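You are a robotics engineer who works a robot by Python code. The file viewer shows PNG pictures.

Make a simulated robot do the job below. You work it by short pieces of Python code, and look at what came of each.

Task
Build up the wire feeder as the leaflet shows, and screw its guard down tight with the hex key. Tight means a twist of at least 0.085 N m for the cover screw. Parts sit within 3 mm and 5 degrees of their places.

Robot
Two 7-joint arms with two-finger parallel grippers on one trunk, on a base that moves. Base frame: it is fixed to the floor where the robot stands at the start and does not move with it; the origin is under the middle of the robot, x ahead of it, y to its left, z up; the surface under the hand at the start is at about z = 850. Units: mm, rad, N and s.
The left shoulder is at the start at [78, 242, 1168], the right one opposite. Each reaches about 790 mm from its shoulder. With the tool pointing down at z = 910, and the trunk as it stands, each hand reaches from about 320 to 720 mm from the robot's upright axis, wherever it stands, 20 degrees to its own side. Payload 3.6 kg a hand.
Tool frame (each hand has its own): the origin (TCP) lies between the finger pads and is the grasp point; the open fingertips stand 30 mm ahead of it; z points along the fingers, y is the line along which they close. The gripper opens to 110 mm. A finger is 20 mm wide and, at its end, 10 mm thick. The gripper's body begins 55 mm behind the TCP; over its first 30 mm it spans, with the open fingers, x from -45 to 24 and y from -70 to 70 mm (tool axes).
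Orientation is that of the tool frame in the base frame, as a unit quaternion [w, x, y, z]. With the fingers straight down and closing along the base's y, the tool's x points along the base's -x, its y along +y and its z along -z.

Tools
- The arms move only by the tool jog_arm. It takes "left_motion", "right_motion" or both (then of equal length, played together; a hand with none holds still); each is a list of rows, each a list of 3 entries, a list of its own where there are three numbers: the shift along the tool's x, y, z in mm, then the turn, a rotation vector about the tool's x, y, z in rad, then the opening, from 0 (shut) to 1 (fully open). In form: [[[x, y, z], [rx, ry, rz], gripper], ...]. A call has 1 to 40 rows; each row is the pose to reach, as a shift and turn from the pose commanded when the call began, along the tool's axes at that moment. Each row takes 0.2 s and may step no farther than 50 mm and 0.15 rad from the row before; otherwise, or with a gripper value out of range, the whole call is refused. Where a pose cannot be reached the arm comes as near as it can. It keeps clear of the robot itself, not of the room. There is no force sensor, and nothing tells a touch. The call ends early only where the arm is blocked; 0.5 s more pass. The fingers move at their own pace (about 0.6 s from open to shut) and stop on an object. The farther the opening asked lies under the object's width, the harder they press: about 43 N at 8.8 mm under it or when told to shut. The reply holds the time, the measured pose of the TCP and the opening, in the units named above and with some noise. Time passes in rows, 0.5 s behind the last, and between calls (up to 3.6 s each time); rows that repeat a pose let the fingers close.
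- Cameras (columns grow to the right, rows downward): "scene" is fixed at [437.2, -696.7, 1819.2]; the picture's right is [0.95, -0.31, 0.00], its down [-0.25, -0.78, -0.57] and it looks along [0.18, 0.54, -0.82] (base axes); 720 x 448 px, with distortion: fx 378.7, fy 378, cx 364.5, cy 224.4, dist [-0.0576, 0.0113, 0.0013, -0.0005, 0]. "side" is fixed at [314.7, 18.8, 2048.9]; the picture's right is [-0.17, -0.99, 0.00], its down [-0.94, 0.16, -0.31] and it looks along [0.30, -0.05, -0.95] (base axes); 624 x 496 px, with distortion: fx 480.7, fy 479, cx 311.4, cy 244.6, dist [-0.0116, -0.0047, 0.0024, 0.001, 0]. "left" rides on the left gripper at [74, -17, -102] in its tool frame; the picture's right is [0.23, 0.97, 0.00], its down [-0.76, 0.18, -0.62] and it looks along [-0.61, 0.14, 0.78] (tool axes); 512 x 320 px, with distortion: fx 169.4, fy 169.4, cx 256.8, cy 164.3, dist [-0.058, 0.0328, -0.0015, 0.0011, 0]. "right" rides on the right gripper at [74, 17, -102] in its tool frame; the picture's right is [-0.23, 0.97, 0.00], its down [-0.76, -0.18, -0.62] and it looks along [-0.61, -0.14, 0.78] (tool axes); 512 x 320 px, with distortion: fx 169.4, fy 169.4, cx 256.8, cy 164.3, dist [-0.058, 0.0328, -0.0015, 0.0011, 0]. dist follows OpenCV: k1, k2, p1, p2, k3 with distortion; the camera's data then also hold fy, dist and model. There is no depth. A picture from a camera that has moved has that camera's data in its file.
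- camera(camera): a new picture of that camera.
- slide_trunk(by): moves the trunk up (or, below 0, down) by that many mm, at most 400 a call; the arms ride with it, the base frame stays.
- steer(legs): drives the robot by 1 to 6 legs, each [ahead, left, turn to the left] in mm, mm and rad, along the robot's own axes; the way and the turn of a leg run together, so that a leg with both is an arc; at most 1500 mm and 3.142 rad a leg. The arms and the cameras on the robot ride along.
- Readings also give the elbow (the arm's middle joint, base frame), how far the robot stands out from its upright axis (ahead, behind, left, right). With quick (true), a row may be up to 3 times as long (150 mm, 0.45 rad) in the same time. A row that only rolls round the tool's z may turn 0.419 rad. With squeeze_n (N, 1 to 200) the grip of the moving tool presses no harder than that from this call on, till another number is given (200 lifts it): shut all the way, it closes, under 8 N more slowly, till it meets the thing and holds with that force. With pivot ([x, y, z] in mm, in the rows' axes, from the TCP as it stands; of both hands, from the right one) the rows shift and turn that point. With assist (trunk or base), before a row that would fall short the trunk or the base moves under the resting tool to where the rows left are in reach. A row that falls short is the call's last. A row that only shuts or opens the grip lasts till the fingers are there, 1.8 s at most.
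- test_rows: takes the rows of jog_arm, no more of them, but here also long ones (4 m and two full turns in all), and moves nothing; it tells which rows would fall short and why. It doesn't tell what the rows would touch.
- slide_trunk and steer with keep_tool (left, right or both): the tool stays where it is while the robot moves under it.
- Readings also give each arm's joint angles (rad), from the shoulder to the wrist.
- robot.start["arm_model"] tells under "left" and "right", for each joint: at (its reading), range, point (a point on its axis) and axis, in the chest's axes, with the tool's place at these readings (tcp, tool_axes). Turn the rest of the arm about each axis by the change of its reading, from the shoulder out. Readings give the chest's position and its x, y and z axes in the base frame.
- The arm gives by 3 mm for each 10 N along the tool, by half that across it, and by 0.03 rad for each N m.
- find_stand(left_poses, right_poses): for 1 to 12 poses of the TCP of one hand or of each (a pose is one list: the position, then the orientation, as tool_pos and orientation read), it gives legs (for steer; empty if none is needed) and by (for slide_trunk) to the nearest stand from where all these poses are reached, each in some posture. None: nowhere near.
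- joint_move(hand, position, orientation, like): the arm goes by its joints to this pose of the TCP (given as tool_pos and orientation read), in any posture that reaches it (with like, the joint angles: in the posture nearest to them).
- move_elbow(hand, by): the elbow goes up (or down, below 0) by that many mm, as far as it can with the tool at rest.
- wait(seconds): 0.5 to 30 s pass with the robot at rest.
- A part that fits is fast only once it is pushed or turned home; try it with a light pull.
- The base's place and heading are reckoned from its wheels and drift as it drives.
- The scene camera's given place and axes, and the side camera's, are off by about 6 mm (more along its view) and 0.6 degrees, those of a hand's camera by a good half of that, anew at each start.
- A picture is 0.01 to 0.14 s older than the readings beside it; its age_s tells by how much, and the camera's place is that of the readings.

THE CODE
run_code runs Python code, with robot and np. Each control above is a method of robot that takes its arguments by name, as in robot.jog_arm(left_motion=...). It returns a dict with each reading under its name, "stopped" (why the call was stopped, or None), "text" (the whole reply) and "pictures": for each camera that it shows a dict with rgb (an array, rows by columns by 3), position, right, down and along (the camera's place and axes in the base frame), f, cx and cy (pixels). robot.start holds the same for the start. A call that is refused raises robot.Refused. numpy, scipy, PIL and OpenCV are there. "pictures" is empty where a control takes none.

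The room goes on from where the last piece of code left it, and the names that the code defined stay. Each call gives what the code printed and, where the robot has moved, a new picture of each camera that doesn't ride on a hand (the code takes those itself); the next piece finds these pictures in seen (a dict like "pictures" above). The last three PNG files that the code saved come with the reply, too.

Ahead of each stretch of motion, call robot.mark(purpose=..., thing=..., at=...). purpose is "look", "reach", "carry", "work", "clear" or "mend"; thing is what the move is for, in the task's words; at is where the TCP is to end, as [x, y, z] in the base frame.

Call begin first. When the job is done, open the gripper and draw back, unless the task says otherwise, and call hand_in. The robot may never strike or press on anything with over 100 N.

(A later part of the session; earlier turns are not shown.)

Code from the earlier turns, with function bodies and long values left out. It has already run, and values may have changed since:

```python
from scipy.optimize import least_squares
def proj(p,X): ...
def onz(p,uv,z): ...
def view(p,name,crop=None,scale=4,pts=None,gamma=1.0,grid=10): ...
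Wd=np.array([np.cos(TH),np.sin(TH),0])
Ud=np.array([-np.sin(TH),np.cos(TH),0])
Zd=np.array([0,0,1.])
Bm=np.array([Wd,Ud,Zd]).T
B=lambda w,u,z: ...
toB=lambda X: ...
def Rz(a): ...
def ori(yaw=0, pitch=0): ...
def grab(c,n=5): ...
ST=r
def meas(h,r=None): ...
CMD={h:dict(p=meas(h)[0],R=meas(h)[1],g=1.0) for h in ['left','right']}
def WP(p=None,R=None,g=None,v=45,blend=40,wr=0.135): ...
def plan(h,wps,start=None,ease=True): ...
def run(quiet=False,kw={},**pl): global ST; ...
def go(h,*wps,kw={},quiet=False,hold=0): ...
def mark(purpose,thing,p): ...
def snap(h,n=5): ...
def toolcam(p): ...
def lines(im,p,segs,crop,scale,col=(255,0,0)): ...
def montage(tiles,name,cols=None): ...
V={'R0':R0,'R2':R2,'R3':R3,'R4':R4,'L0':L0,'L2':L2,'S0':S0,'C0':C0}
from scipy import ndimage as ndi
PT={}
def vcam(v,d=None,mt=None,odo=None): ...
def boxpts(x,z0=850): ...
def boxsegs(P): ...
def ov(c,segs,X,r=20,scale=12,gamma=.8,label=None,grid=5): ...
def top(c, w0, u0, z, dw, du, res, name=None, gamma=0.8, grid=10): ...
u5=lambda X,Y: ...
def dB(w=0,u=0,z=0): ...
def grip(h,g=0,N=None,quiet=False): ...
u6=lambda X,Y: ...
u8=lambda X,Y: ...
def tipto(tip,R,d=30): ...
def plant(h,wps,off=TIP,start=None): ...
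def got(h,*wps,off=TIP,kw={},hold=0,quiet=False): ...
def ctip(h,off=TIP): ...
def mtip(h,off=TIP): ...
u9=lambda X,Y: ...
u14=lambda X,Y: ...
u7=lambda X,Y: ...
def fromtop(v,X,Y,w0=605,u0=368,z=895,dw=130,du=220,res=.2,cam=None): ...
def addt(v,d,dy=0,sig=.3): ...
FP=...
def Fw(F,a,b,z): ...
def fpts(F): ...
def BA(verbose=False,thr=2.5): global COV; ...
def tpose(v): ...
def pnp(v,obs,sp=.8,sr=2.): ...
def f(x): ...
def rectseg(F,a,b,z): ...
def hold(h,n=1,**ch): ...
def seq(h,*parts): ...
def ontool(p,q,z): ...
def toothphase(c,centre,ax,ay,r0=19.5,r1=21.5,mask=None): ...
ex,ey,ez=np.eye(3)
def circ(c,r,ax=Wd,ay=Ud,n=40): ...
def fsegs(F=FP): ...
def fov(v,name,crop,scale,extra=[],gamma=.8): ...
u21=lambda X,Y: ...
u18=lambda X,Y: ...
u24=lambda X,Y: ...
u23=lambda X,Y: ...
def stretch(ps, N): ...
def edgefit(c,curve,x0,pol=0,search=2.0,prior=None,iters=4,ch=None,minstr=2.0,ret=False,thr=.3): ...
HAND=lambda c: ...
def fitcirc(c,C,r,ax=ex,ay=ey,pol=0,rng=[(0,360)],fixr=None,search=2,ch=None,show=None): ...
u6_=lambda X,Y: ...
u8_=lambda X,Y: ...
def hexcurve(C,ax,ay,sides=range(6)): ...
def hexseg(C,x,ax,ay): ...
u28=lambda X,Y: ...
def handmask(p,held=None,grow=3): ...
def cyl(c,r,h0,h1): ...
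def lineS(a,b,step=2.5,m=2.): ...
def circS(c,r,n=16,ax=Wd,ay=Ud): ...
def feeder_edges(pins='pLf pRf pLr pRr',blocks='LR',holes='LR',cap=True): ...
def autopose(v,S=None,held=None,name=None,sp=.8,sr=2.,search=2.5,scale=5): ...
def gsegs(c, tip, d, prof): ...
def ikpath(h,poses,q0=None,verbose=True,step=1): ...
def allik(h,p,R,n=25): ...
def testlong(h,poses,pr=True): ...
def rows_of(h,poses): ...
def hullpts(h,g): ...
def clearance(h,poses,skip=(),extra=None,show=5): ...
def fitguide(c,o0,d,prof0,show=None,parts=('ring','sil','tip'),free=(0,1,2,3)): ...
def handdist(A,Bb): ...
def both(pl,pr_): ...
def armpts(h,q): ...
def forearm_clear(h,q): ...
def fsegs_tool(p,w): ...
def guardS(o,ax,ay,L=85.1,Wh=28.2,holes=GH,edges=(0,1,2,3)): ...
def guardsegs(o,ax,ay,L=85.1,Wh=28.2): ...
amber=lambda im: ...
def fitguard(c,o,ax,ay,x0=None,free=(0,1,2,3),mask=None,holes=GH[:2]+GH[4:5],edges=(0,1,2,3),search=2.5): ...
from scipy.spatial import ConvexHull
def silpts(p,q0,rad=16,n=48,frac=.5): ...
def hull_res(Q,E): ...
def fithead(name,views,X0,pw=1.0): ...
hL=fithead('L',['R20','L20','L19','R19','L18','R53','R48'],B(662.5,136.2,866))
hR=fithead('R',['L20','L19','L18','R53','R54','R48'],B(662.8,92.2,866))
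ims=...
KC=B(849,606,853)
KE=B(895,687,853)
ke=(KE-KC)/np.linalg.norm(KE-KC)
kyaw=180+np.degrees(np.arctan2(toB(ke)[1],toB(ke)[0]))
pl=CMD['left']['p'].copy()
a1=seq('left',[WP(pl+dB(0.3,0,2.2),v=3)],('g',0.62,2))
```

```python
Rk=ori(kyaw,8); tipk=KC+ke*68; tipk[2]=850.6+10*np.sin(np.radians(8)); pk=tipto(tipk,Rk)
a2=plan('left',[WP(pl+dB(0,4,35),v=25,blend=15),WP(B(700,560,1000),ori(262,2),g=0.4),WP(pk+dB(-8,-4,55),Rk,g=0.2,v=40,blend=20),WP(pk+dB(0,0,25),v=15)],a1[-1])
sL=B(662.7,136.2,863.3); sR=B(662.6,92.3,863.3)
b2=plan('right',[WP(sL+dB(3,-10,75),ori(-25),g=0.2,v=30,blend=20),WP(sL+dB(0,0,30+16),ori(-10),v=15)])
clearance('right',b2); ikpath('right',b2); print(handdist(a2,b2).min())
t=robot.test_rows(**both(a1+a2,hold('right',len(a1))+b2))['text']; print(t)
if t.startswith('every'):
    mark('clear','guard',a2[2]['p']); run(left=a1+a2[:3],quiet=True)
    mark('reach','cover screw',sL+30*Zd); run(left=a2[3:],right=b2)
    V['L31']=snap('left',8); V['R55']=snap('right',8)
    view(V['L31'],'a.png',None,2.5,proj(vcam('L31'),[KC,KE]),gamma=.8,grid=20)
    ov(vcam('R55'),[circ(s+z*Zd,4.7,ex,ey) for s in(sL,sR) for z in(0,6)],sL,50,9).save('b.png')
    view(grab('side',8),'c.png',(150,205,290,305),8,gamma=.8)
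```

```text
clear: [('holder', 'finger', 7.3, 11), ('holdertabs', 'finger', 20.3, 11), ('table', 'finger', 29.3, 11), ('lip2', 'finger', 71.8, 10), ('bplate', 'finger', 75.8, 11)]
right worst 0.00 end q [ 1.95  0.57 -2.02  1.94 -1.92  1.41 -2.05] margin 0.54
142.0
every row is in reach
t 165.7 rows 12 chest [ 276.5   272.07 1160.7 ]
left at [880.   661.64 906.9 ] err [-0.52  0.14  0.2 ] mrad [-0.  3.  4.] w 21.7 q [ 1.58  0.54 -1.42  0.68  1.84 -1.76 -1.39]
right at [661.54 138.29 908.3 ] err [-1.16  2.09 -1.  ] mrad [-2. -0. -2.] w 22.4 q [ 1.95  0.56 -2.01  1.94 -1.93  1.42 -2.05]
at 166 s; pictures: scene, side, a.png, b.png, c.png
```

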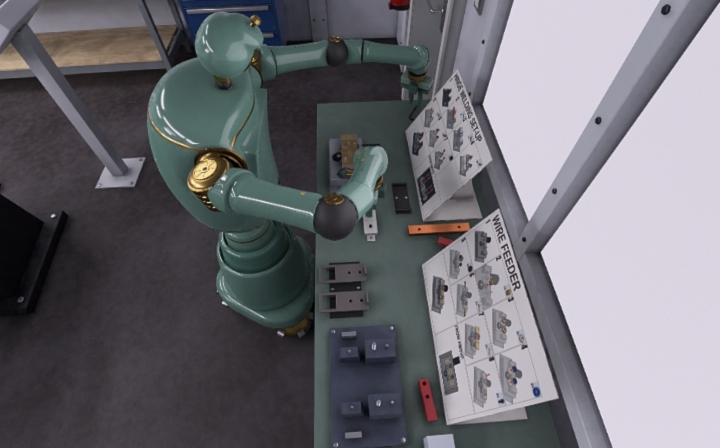

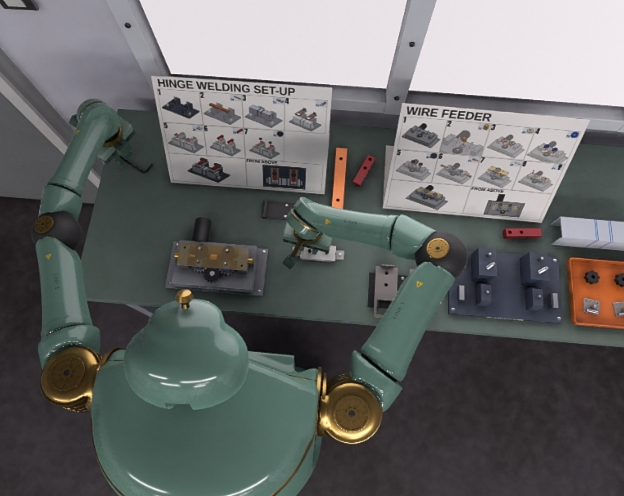

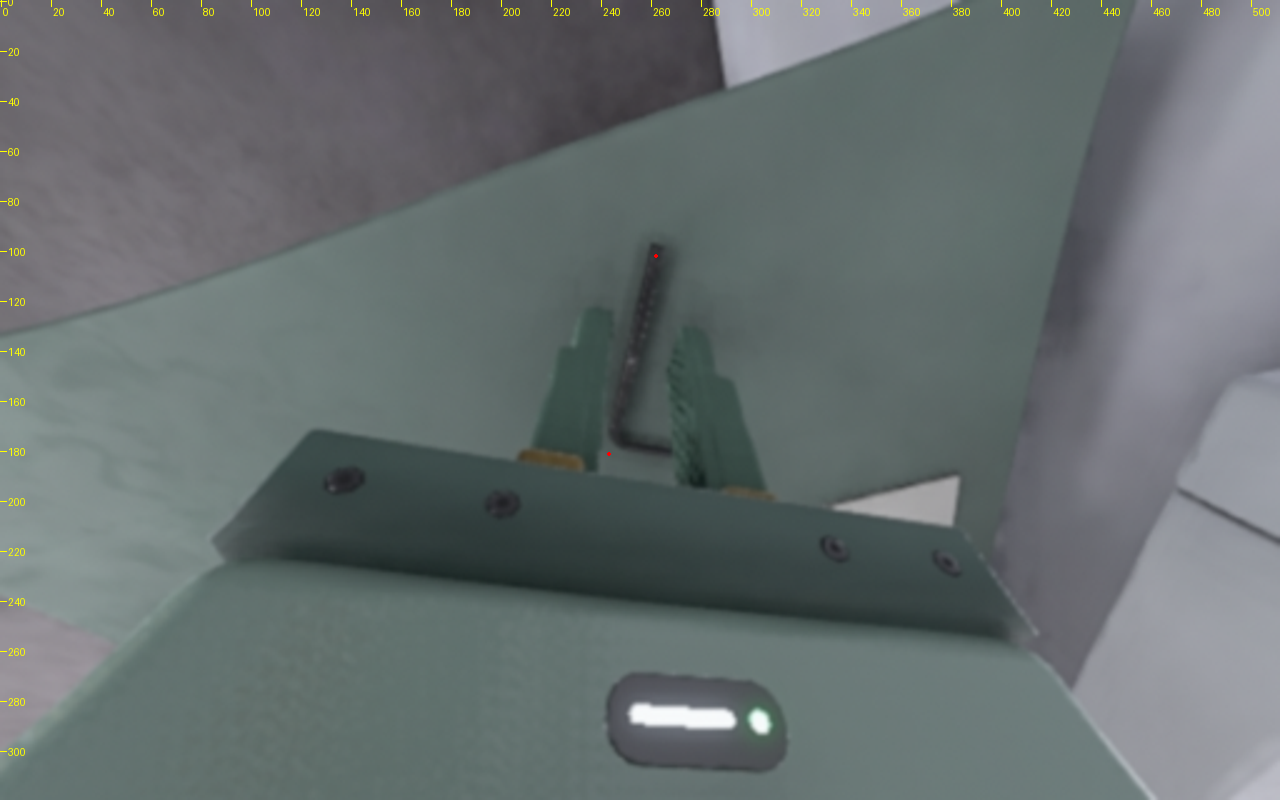

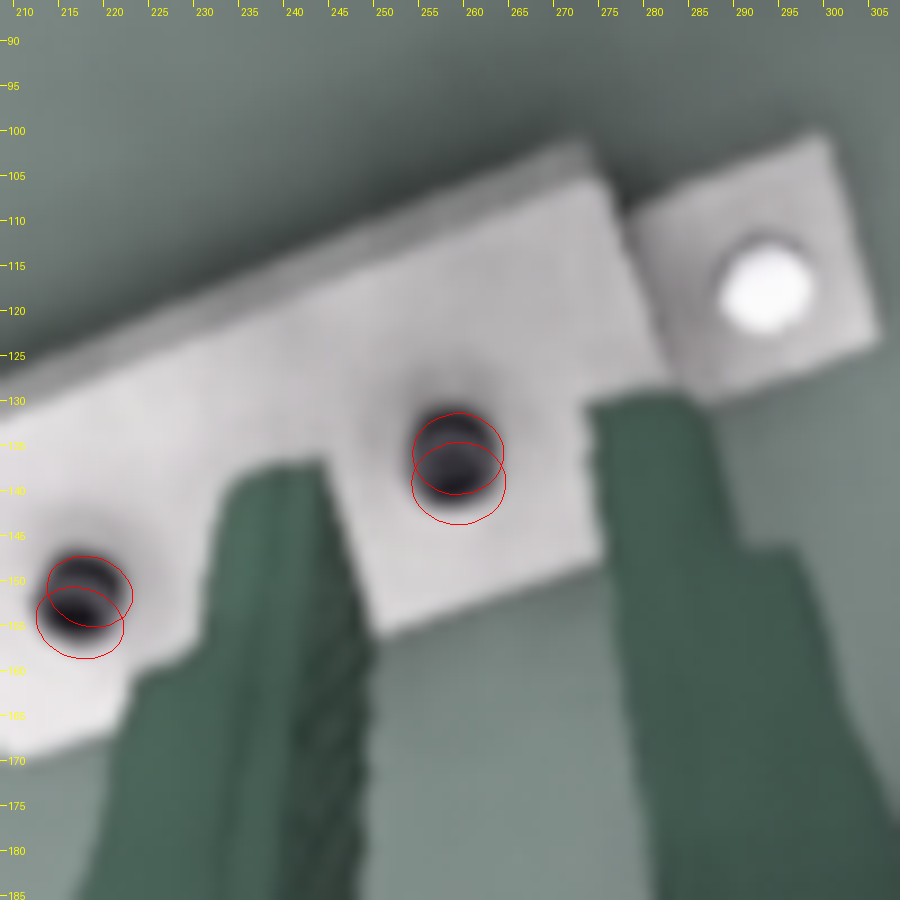

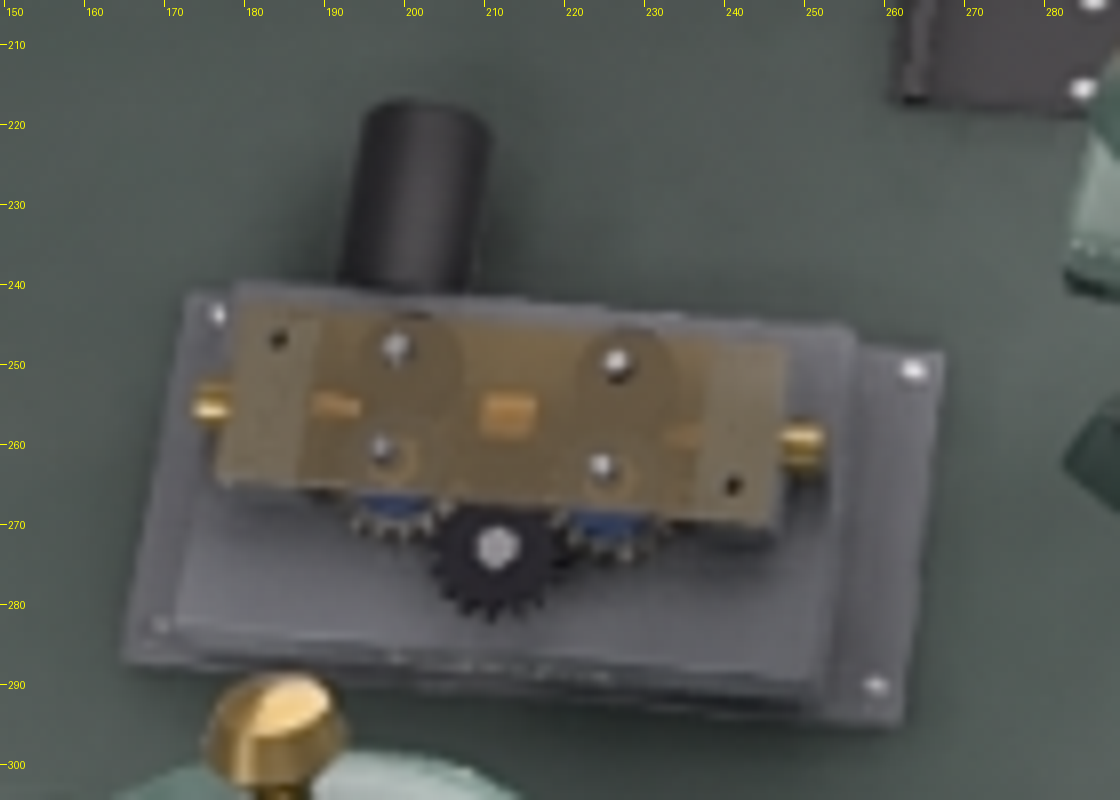

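```python
hL=fithead('L',['R55','R20','L20','L19','R19','L18','R53'],B(662.3,136.0,865.5))
hR=fithead('R',['R55','L20','L19','L18','R53','R54'],B(662.3,92.2,865.5))
c=vcam('R55'); E=silpts(V['R55'],np.array([258.9,136.3]),10); print(E.mean(0),toB(onz(c,E.mean(0),866.0)))
pS=B(661.9+0.7,135.8-1.3,863.3+30-0.8)
mark('reach','cover screw',pS)
go('right',WP(pS+dB(0,0,6),g=0.17,v=6,blend=2),WP(pS,v=3))
V['R56']=snap('right',8); c=vcam('R56'); tp,tR=meas('right')
E=silpts(V['R56'],proj(c,B(662,136,866))[0],10); X=onz(c,E.mean(0),866.0); print(toB(X),tR.T@(X-tp))
ov(c,[circ(np.r_[X[:2],863.3+z],4.5,ex,ey) for z in(0,5.6)]+fsegs_tool(meas('right'),ST['right_width']),X,35,12).save('b.png')
```

```text
L [661.97 136.44 864.25 869.48   4.52] rms 0.22 [-0.5 -0.8 -0.7 -0.5 -0.8  1.1 -0.3 -0.3 -0.3  0.2  0.3 -0.   0.3  0.9]
R [662.07  92.74 864.04 869.83   4.34] rms 0.22 [-0.5 -0.8 -0.9  1.1 -0.2 -0.2  0.3  0.1  0.2  0.9  0.1  0.9]
[258.86 136.36] [661.41 136.16 866.  ]
t 167.0 rows 5 chest [ 276.6  272.1 1160.7]
right at [662.74 134.88 892.9 ] err [0.14 0.38 0.4 ] mrad [-2.  4. -2.] w 19.5 q [ 1.92  0.56 -2.03  1.93 -1.96  1.4  -2.04]
[662.27 135.58 866.  ] [ 0.49  0.68 26.9 ]
at 167 s; pictures: scene, side, b.png
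```

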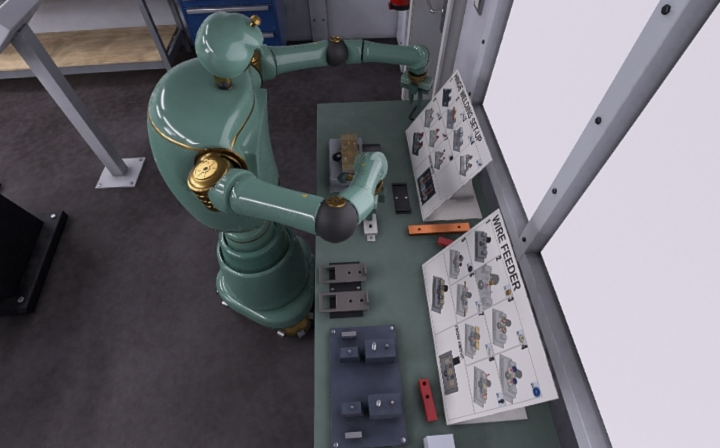

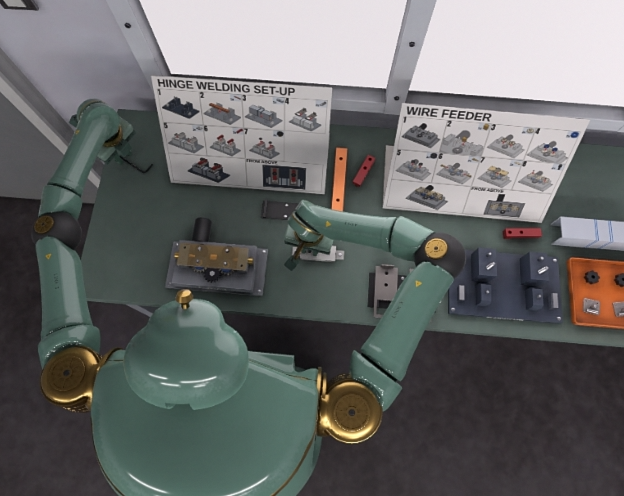

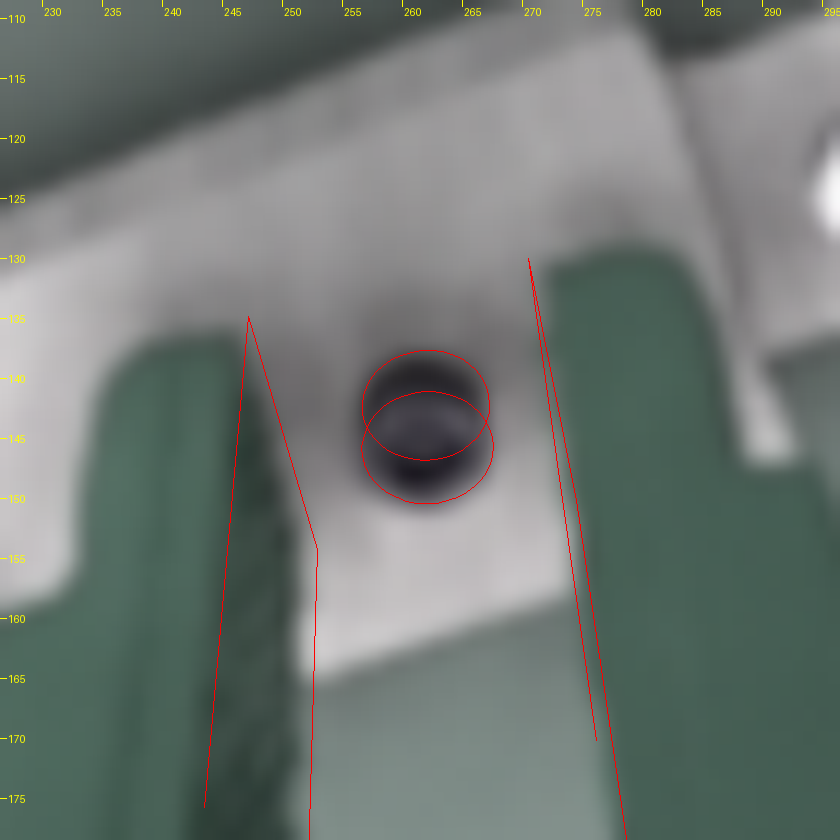

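```python
c0=CMD['right']; pS=c0['p']+c0['R']@np.array([0.3,0.7,1.3])
mark('reach','cover screw',pS)
run(right=seq('right',[WP(pS,v=3)],('g',0.17,1),('g',0,3)))
V['R57']=snap('right',6)
mark('carry','cover screw',PT['holeL']+45*Zd)
go('right',WP(pS+dB(0,0,14),v=5,blend=3),WP(pS+dB(0,0,26),v=10))
V['R58']=snap('right',8)
tc=toolcam(V['R58'])
montage([ov(toolcam(V[v]),[circ(np.array([0,0,z]),r,ex,ey) for z,r in((24.4,4.6),(30,4.6),(42,3))],np.array([0,0,32.]),25,12,.6,v) for v in('R57','R58')],'b.png',2)
```

```text
t 168.3 rows 5 chest [ 276.57  272.19 1160.7 ]
right at [661.65 137.08 892.8 ] err [-0.78  1.84  1.6 ] mrad [-2.  2. -2.] w 8.7 q [ 1.91  0.56 -2.03  1.93 -1.96  1.4  -2.04]
t 169.7 rows 5 chest [ 276.6  272.1 1160.7]
right at [663.71 134.31 918.6 ] err [ 1.28 -0.93  1.4 ] mrad [-2.  4. -2.] w 8.7 q [ 1.97  0.57 -2.01  1.94 -1.92  1.44 -2.07]
at 170 s; pictures: scene, side, b.png
```

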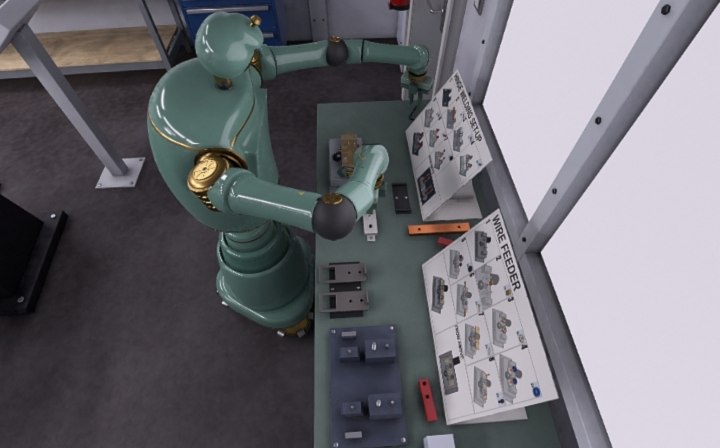

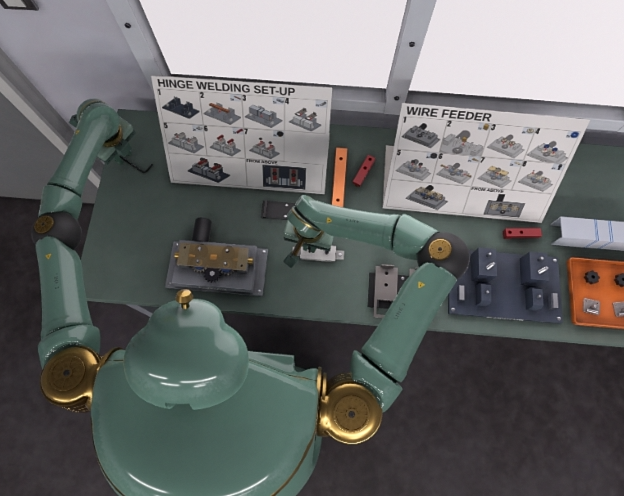

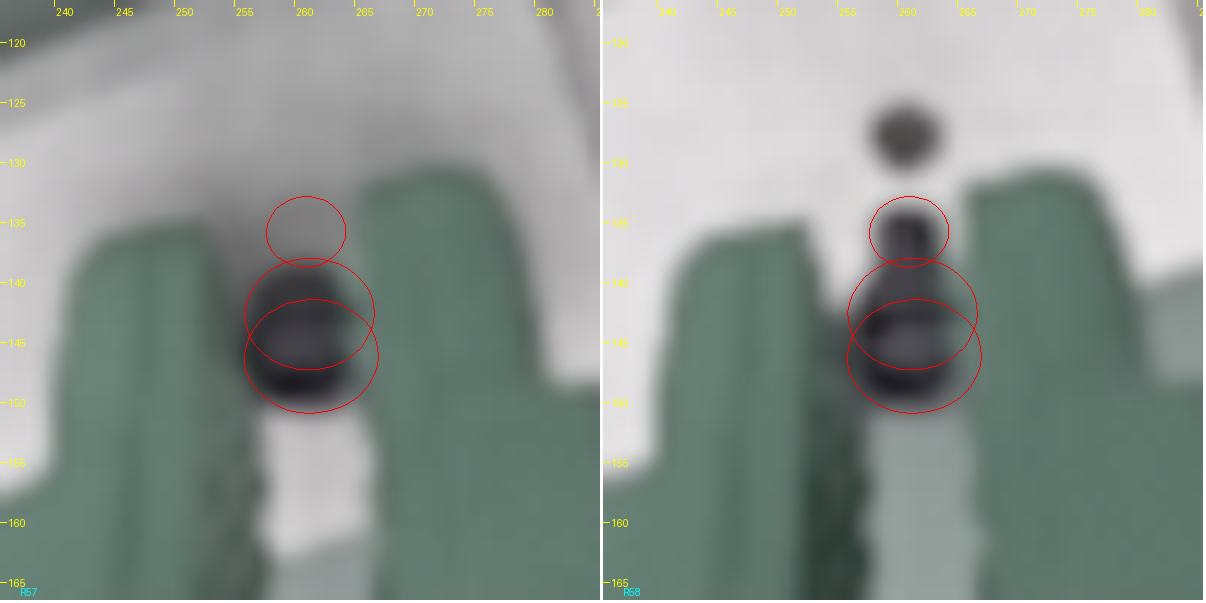

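```python
SO=np.array([0.0,-0.3,41.7])
for yw in(40,55,70):
    R_=ori(yw); ph=PT['holeL']+(4.5+4)*Zd-R_@SO
    ps=plan('right',[WP(B(658,170,985),ori(-2),v=35,blend=30),WP(ph+dB(2,-30,22),R_,blend=20),WP(ph,v=12)])
    print(yw,len(ps)); ikpath('right',ps)
clearance('right',ps); print(handdist([CMD['left']],ps).min())
```

```text
40 12
right worst 0.00 end q [ 1.97 -0.36 -1.85  1.18 -1.7   1.59 -2.85] margin 0.04
55 13
right worst 1.02 end q [ 2.06 -0.36 -1.93  1.26 -1.57  1.44 -3.  ] margin 0.00
70 15
right worst 3.67 end q [ 2.13 -0.32 -1.97  1.43 -1.57  1.26 -3.  ] margin 0.00
clear: [('blkL', 'finger', 20.2, 14), ('pins', 'finger', 22.1, 12), ('rolls', 'finger', 24.4, 14), ('holder', 'finger', 30.3, 0), ('blkR', 'finger', 41.0, 6)]
175.0
at 170 s; pictures: none, as the robot has not moved
```

```python
R_=ori(20); ph=PT['holeL']+(4.5+4)*Zd-R_@SO
ps=plan('right',[WP(B(658,170,985),ori(-5),v=35,blend=30),WP(ph+dB(2,-25,20),R_,blend=18),WP(ph,v=12)])
clearance('right',ps); print([round(toB(q['p'])[2]) for q in ps],[round(toB(q['p'])[1]) for q in ps])
t=robot.test_rows(right_motion=rows_of('right',ps))['text']; print(t)
if t.startswith('every'):
    mark('carry','cover screw',ph-10*Zd); run(right=ps)
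    print(ST["right joints allow a turn about the tool's z of"])
    V['R59']=snap('right',8)
    view(V['R59'],'a.png',None,2.5,gamma=.8,grid=20)
    ov(toolcam(V['R59']),[circ(np.array([0,-.3,z]),r,ex,ey) for z,r in((24.4,4.6),(30,4.6),(41.7,2.5))],np.array([0,0,36.]),30,14,.6).save('b.png')
```

```text
clear: [('blkL', 'finger', 20.2, 10), ('pins', 'finger', 22.5, 9), ('rolls', 'finger', 24.4, 10), ('holder', 'finger', 30.4, 0), ('blkR', 'finger', 40.1, 4)]
[932, 963, 984, 985, 985, 985, 985, 985, 976, 969, 965] [143, 159, 190, 233, 277, 321, 365, 408, 428, 438, 442]
every row is in reach
t 172.3 rows 11 chest [ 276.55  272.29 1160.7 ]
right at [629.19 443.2  965.6 ] err [-0.    1.06  0.4 ] mrad [1. 3. 4.] w 8.7 q [ 1.97 -0.36 -1.84  1.19 -1.71  1.59 -2.5 ]
[5.934, -0.524]
at 172 s; pictures: scene, side, a.png, b.png
```

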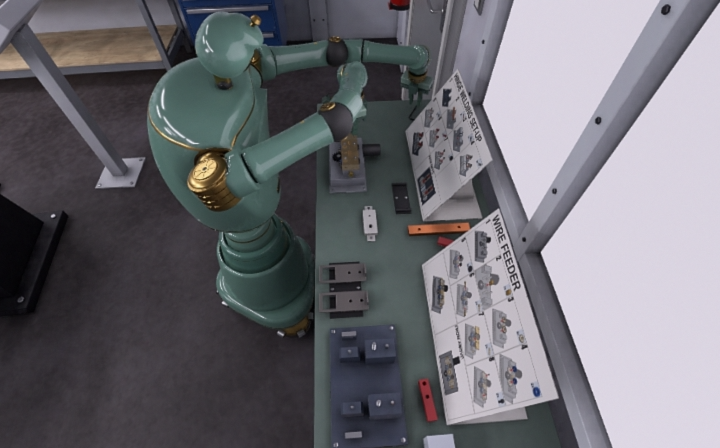

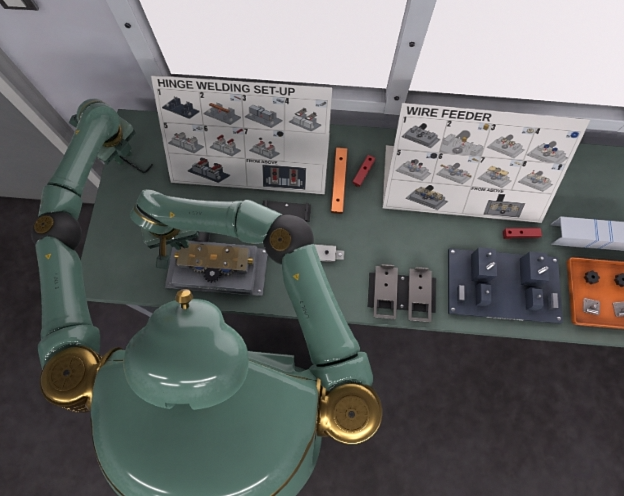

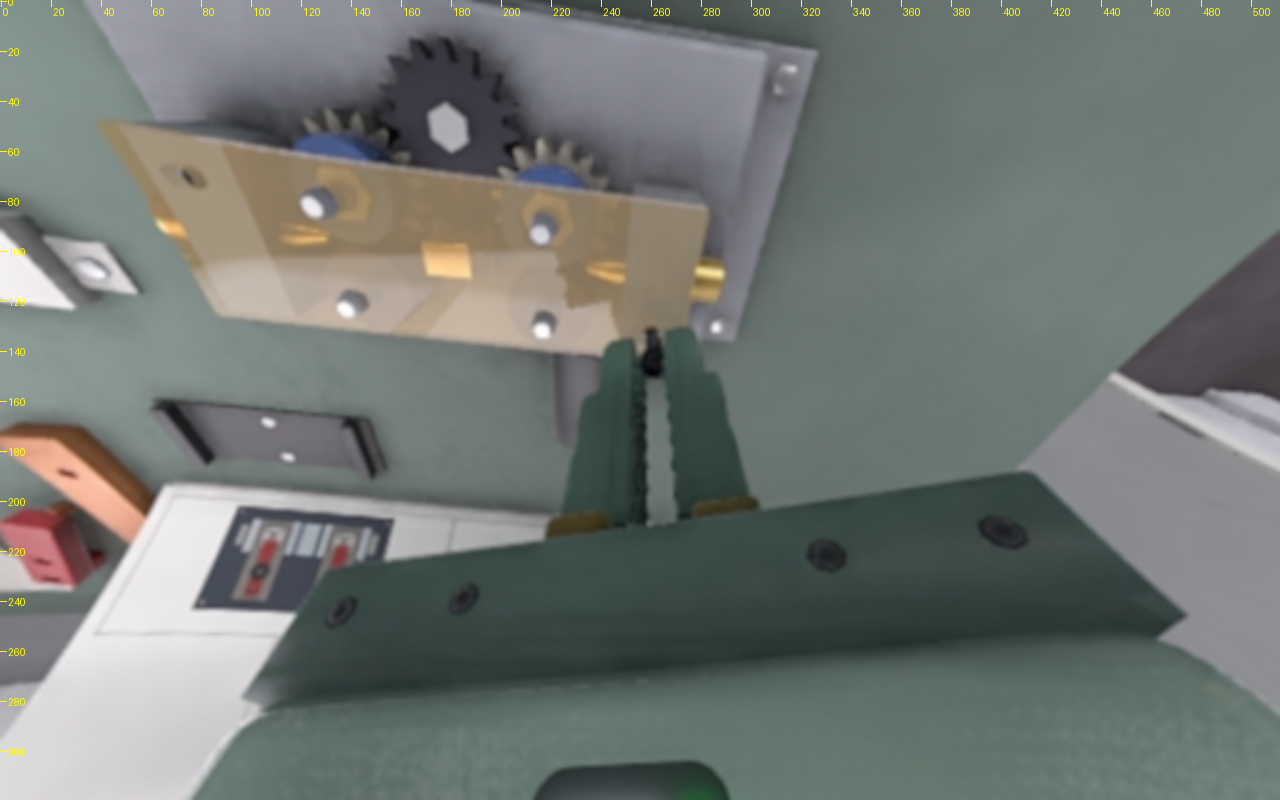

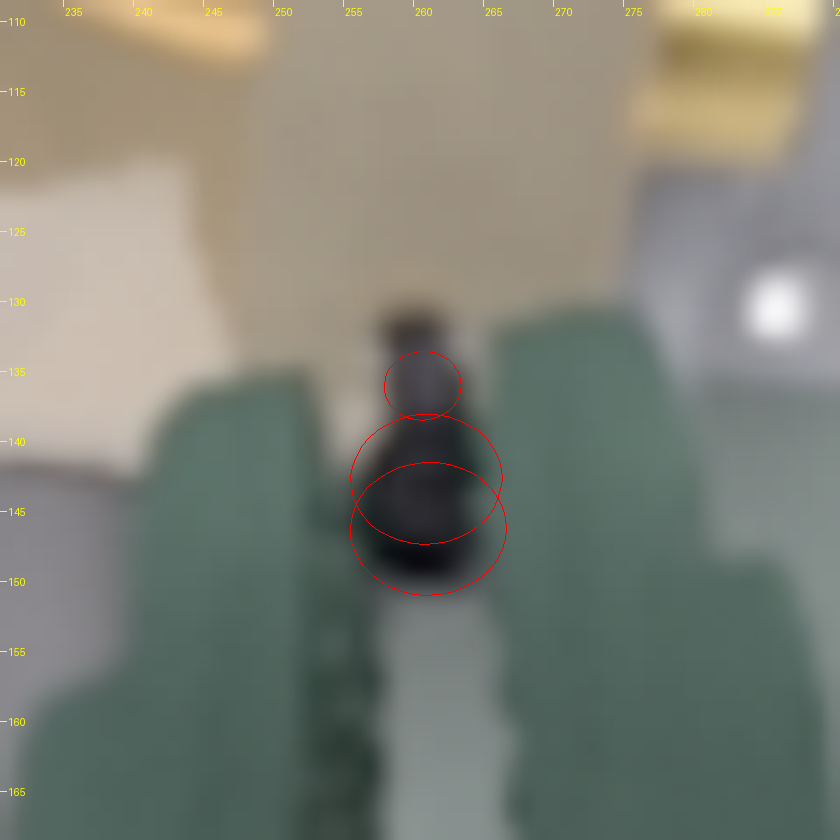

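```python
SG=[lineS(PT['bLif'],PT['bLir']),lineS(PT['bRif'],PT['bRir'])]+[circS(PT[n],3.0) for n in('pRf','pRr','pLr','pLf')]+[hexcurve(PT['cap'],Wd,Ud)([0,0,6.2,30])]
heldS=np.r_[circ(np.array([0,0,24.]),6,ex,ey),circ(np.array([0,0,44.]),4,ex,ey)]
tp,tR=autopose('R59',SG,held=heldS,name='a.png',sp=1.0)
c=vcam('R59')
(go3,gax3,gay3),x,rms,E=fitguard(c,Fw(FP,0,0,919.3),Bm@Rz(np.radians(90.11))@ex,Bm@Rz(np.radians(90.11))@ey,mask=handmask(V['R59'],heldS),holes=[],edges=(0,1,2,3),search=2)
print('guard',toB(go3),x,rms, toB(go3+gax3*73.1-gay3*16.94),toB(go3-gax3*73.1+gay3*16.94))
cr=(30,30,310,160); lines(view(c,None,cr,4.6,E,.8),c,guardsegs(go3,gax3,gay3),cr,4.6,(0,255,0)).save('c.png')
print('tip',toB(tp+tR@SO),'hole',toB(PT['holeL']),toB(tR[:,2]))
ov(c,[circ(PT['holeL'],3,ex,ey),circ(go3+gax3*73.1-gay3*16.94,3.4,ex,ey),circ(tp+tR@SO,2.5,ex,ey)],PT['holeL'],15,24,.6).save('b.png')
```

```text
R59 corr [-0.46 -0.23  0.49] [ 0.19  0.06 -0.63] n 144 rms 0.28
guard [610.13 371.21 922.62] [ 2.5   2.36  3.32  0.75 -0.   -0.  ] 0.37401305230566606 [626.87 444.36 922.62] [593.38 298.07 922.62]
tip [628.73 442.75 924.39] hole [629.3  441.86 915.  ] [-0.  0. -1.]
at 172 s; pictures: a.png, c.png, b.png
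```

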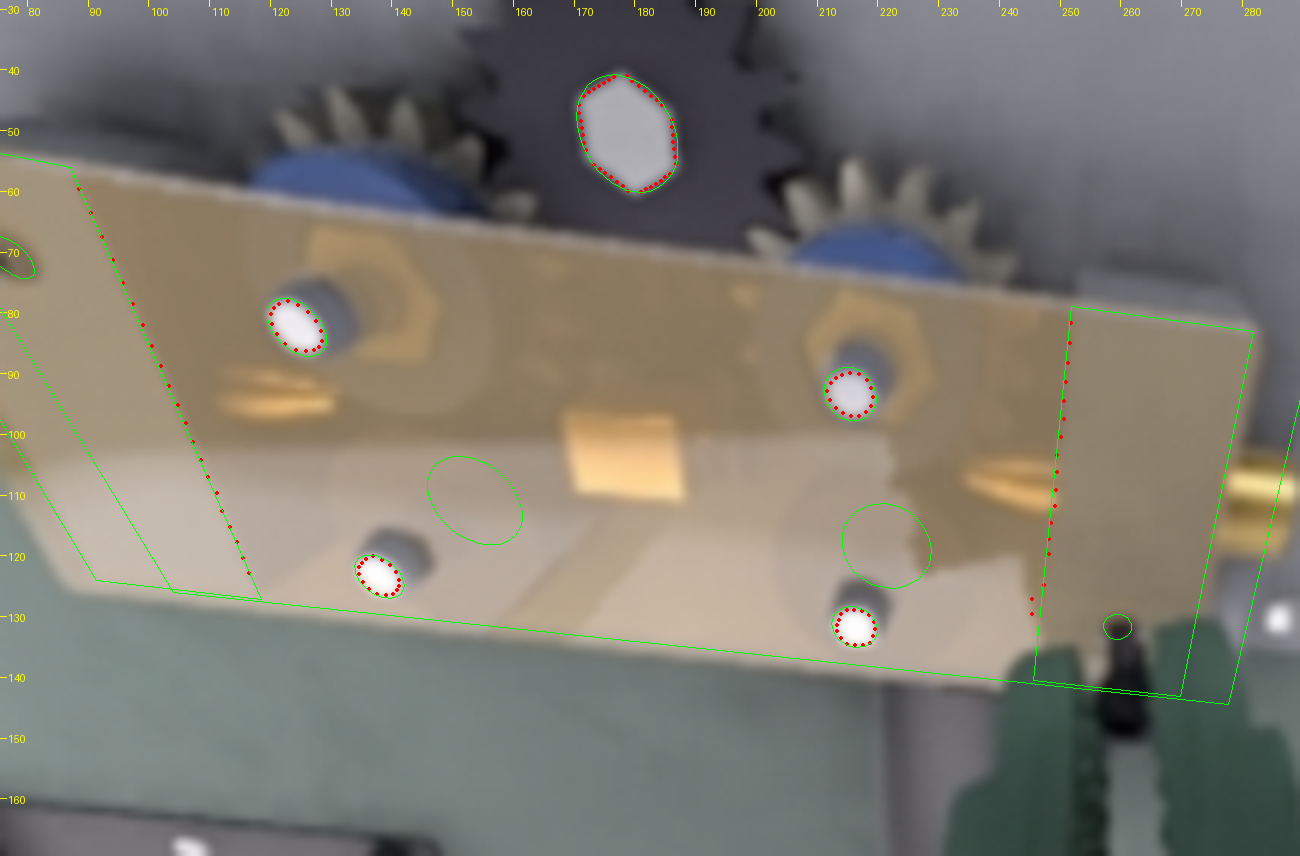

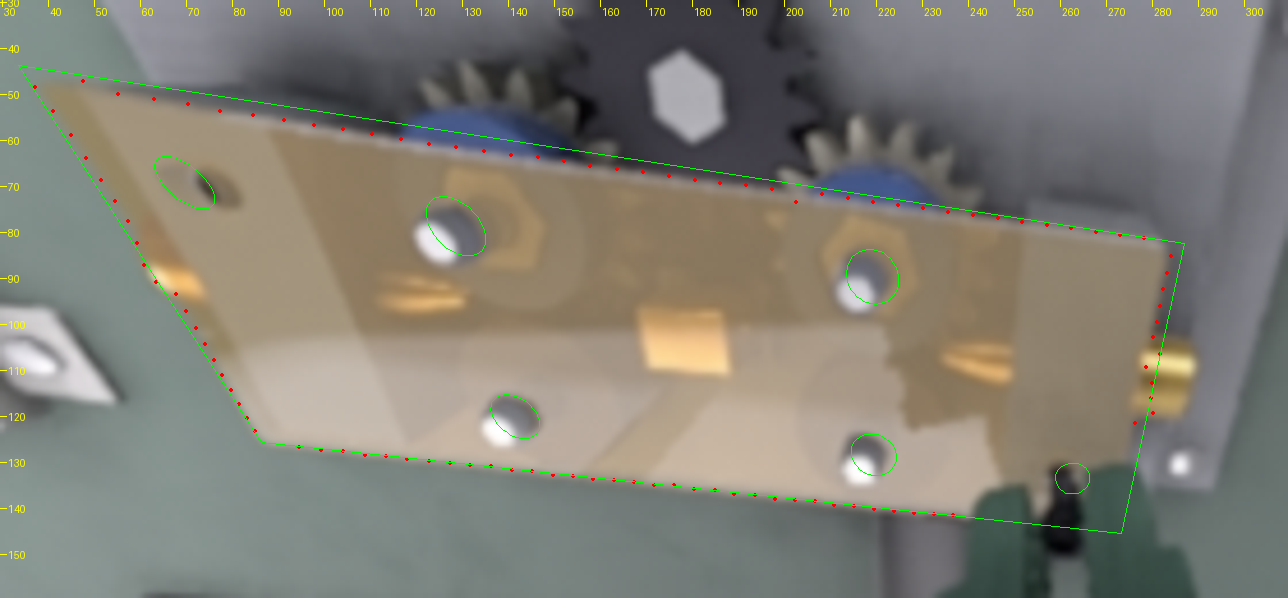

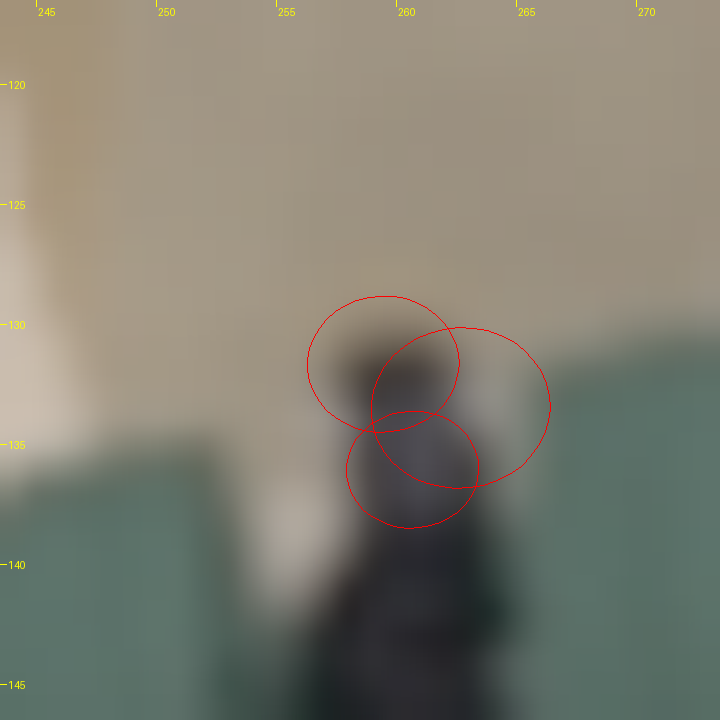

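```python
p0=CMD['right']['p'].copy()
p1=p0+dB(0.6,-0.8,-3); p2=p0+dB(0.7,-0.8,-12.5)
mark('carry','cover screw',p2)
go('right',WP(p1,v=2.5,blend=1),WP(p2,v=2.5))
def look(name,h='right',S=None,held=None,n=8,sp=1.0):
    V[name]=snap(h,n); tp,tR=autopose(name,S or SG,held=held,sp=sp); return tp,tR
tp,tR=look('R60',held=heldS)
print('tip',toB(tp+tR@SO),'hole',toB(PT['holeL']),toB(tR[:,2]),'cmd',toB(ctip('right',SO)))
montage([ov(toolcam(V[v]),[circ(np.array([0,-.3,z]),r,ex,ey) for z,r in((24.4,4.6),(30,4.6),(41.7,2.5))],np.array([0,0,32.]),18,16,.6,v) for v in('R59','R60')],'b.png',2)
```

```text
t 173.9 rows 7 chest [ 276.62  272.41 1160.7 ]
right at [629.98 442.17 953.7 ] err [0.08 0.82 1.  ] mrad [ 1.  3. -0.] w 8.7 q [ 1.94 -0.36 -1.85  1.19 -1.72  1.57 -2.49]
R60 corr [-0.47  0.12  0.83] [0.11 0.04 0.8 ] n 141 rms 0.30
tip [629.5  442.07 912.82] hole [629.3  441.86 915.  ] [-0.  0. -1.] cmd [630.   441.06 911.  ]
at 174 s; pictures: scene, side, b.png
```

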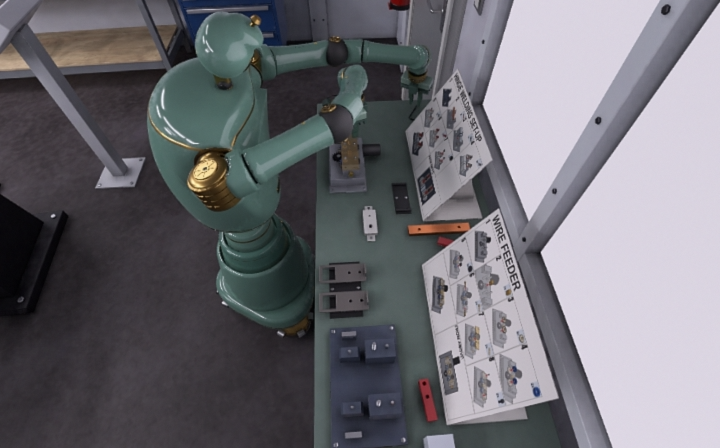

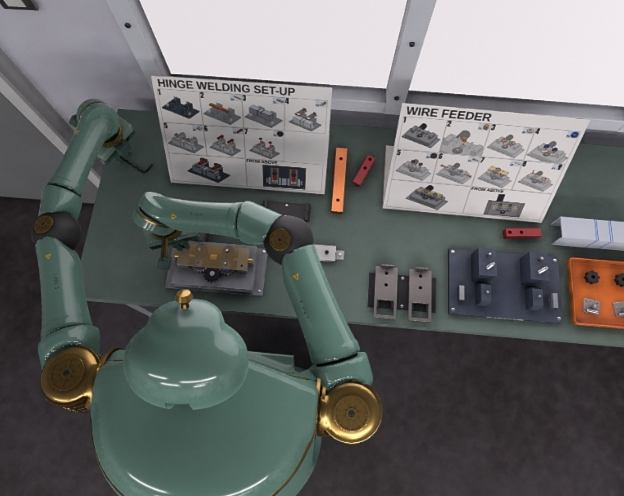

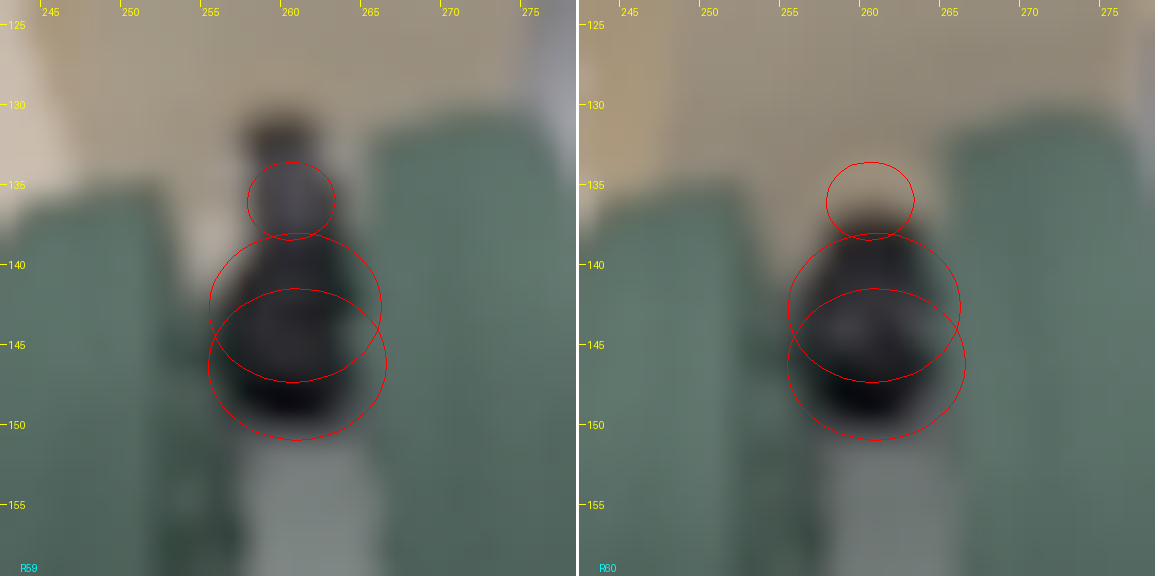

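```python
p2=CMD['right']['p']+dB(0,0,-2.5)
mark('carry','cover screw',p2)
go('right',WP(p2,v=2.5))
tp,tR=look('R61',held=heldS)
print('tip',toB(tp+tR@SO),'hole',toB(PT['holeL']),toB(tR[:,2]),'cmd',toB(ctip('right',SO)))
montage([ov(toolcam(V[v]),[circ(np.array([0,-.3,z]),r,ex,ey) for z,r in((24.4,4.6),(30,4.6))],np.array([0,0,32.]),18,16,.6,v) for v in('R60','R61')],'b.png',2)
```

```text
t 174.5 rows 2 chest [ 275.99  272.04 1160.8 ]
right at [630.07 442.19 953.7 ] err [0.18 0.85 3.5 ] mrad [ 1.  3. -0.] w 8.6 q [ 1.94 -0.36 -1.86  1.18 -1.72  1.57 -2.49]
R61 corr [-0.52  0.11  0.71] [0.26 0.06 0.12] n 142 rms 0.32
tip [629.55 442.08 912.71] hole [629.3  441.86 915.  ] [-0.  0. -1.] cmd [630.   441.06 908.5 ]
at 174 s; pictures: scene, side, b.png
```

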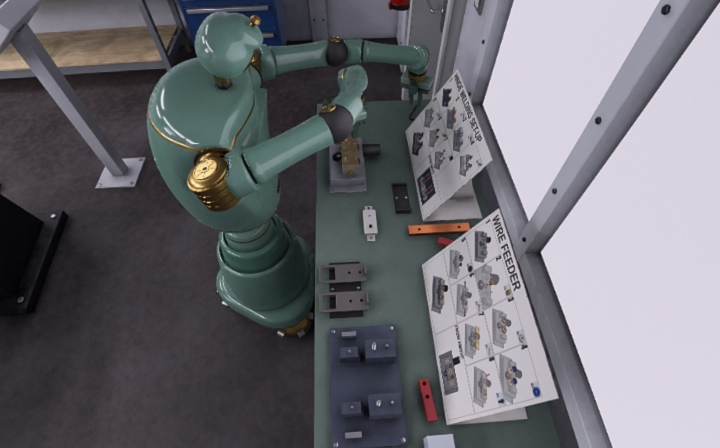

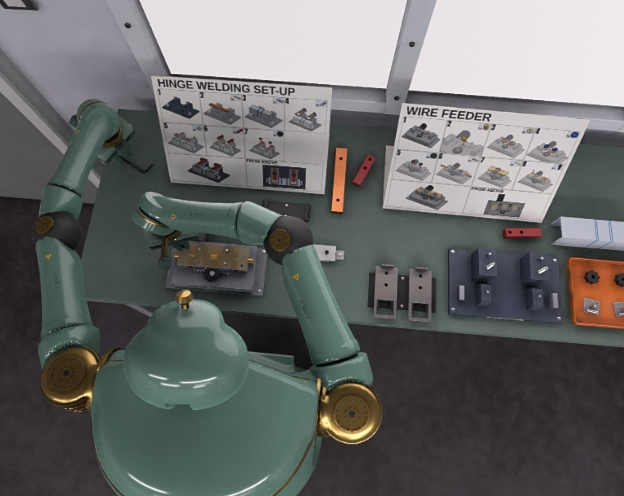

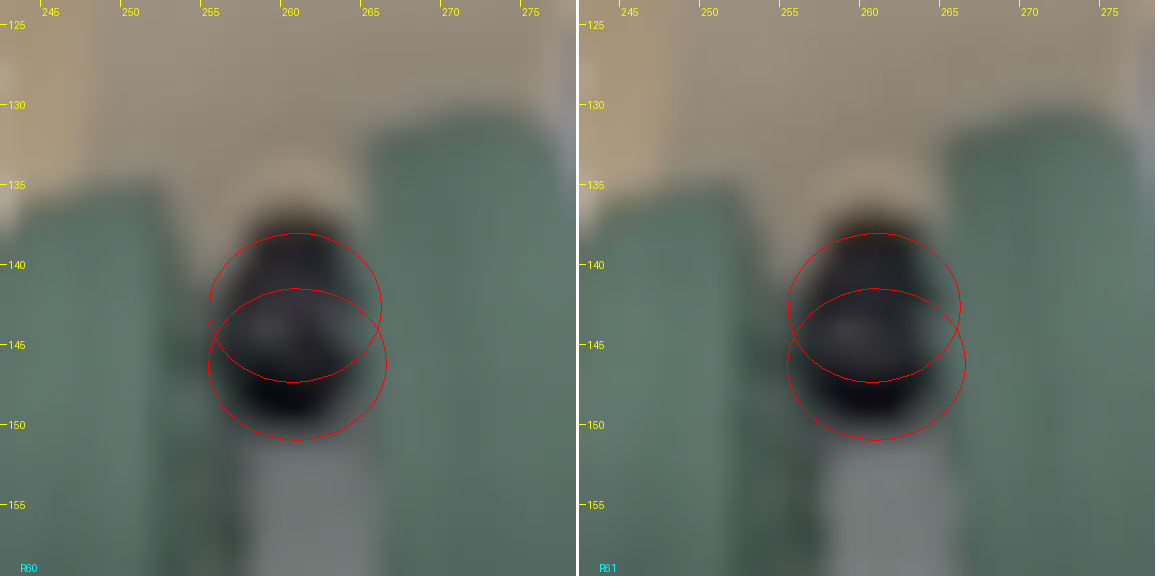

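```python
def rollps(h,ang,step=0.36,dz=0,piv=np.zeros(3),start=None,ease=True):
    c=start or CMD[h]; n=int(np.ceil(abs(ang)/step+(1 if ease and abs(ang)>step else 0))); w=np.ones(n)
    if ease and n>2: w[0]=w[-1]=.5
    t=np.cumsum(w)/w.sum(); P=c['p']+c['R']@piv
    return [dict(p=P-(c['R']@Rz(ang*s))@piv-Zd*dz*s,R=c['R']@Rz(ang*s),g=c['g']) for s in t]
ps=rollps('right',np.radians(170))
print(robot.test_rows(right_motion=rows_of('right',ps))['text'])
for kw in (dict(dz=1.0),dict(piv=np.array([0,-.5,40]))):
    try: print(robot.test_rows(right_motion=rows_of('right',rollps('right',np.radians(170),**kw)))['text'])
    except Exception as e: print('ref',e)
mark('work','cover screw',CMD['right']['p'])
run(right=ps)
tp,tR=look('R62',held=heldS)
print('tip',toB(tp+tR@SO),'hole',toB(PT['holeL']),toB(tR[:,2]),'cmd',toB(ctip('right',SO)))
montage([ov(toolcam(V[v]),[circ(np.array([0,-.3,z]),r,ex,ey) for z,r in((24.4,4.6),(30,4.6))],np.array([0,0,32.]),18,16,.6,v) for v in('R61','R62')],'b.png',2)
fov('R62','a.png',(150,0,512,220),3.5)
```

```text
every row is in reach
every row is in reach
every row is in reach
t 176.9 rows 10 chest [ 275.82  272.72 1160.5 ]
right at [627.97 441.54 954.  ] err [-1.92  0.2   3.8 ] mrad [-5.  7. -2.] w 8.5 q [ 1.83 -0.34 -1.73  1.18 -1.94  1.72  0.44]
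R62 corr [1.04 0.71 0.86] [ 0.08 -0.03  0.32] n 54 rms 0.49
tip [628.58 442.31 913.16] hole [629.3  441.86 915.  ] [-0.01 -0.   -1.  ] cmd [629.74 441.6  908.5 ]
at 177 s; pictures: scene, side, b.png, a.png
```

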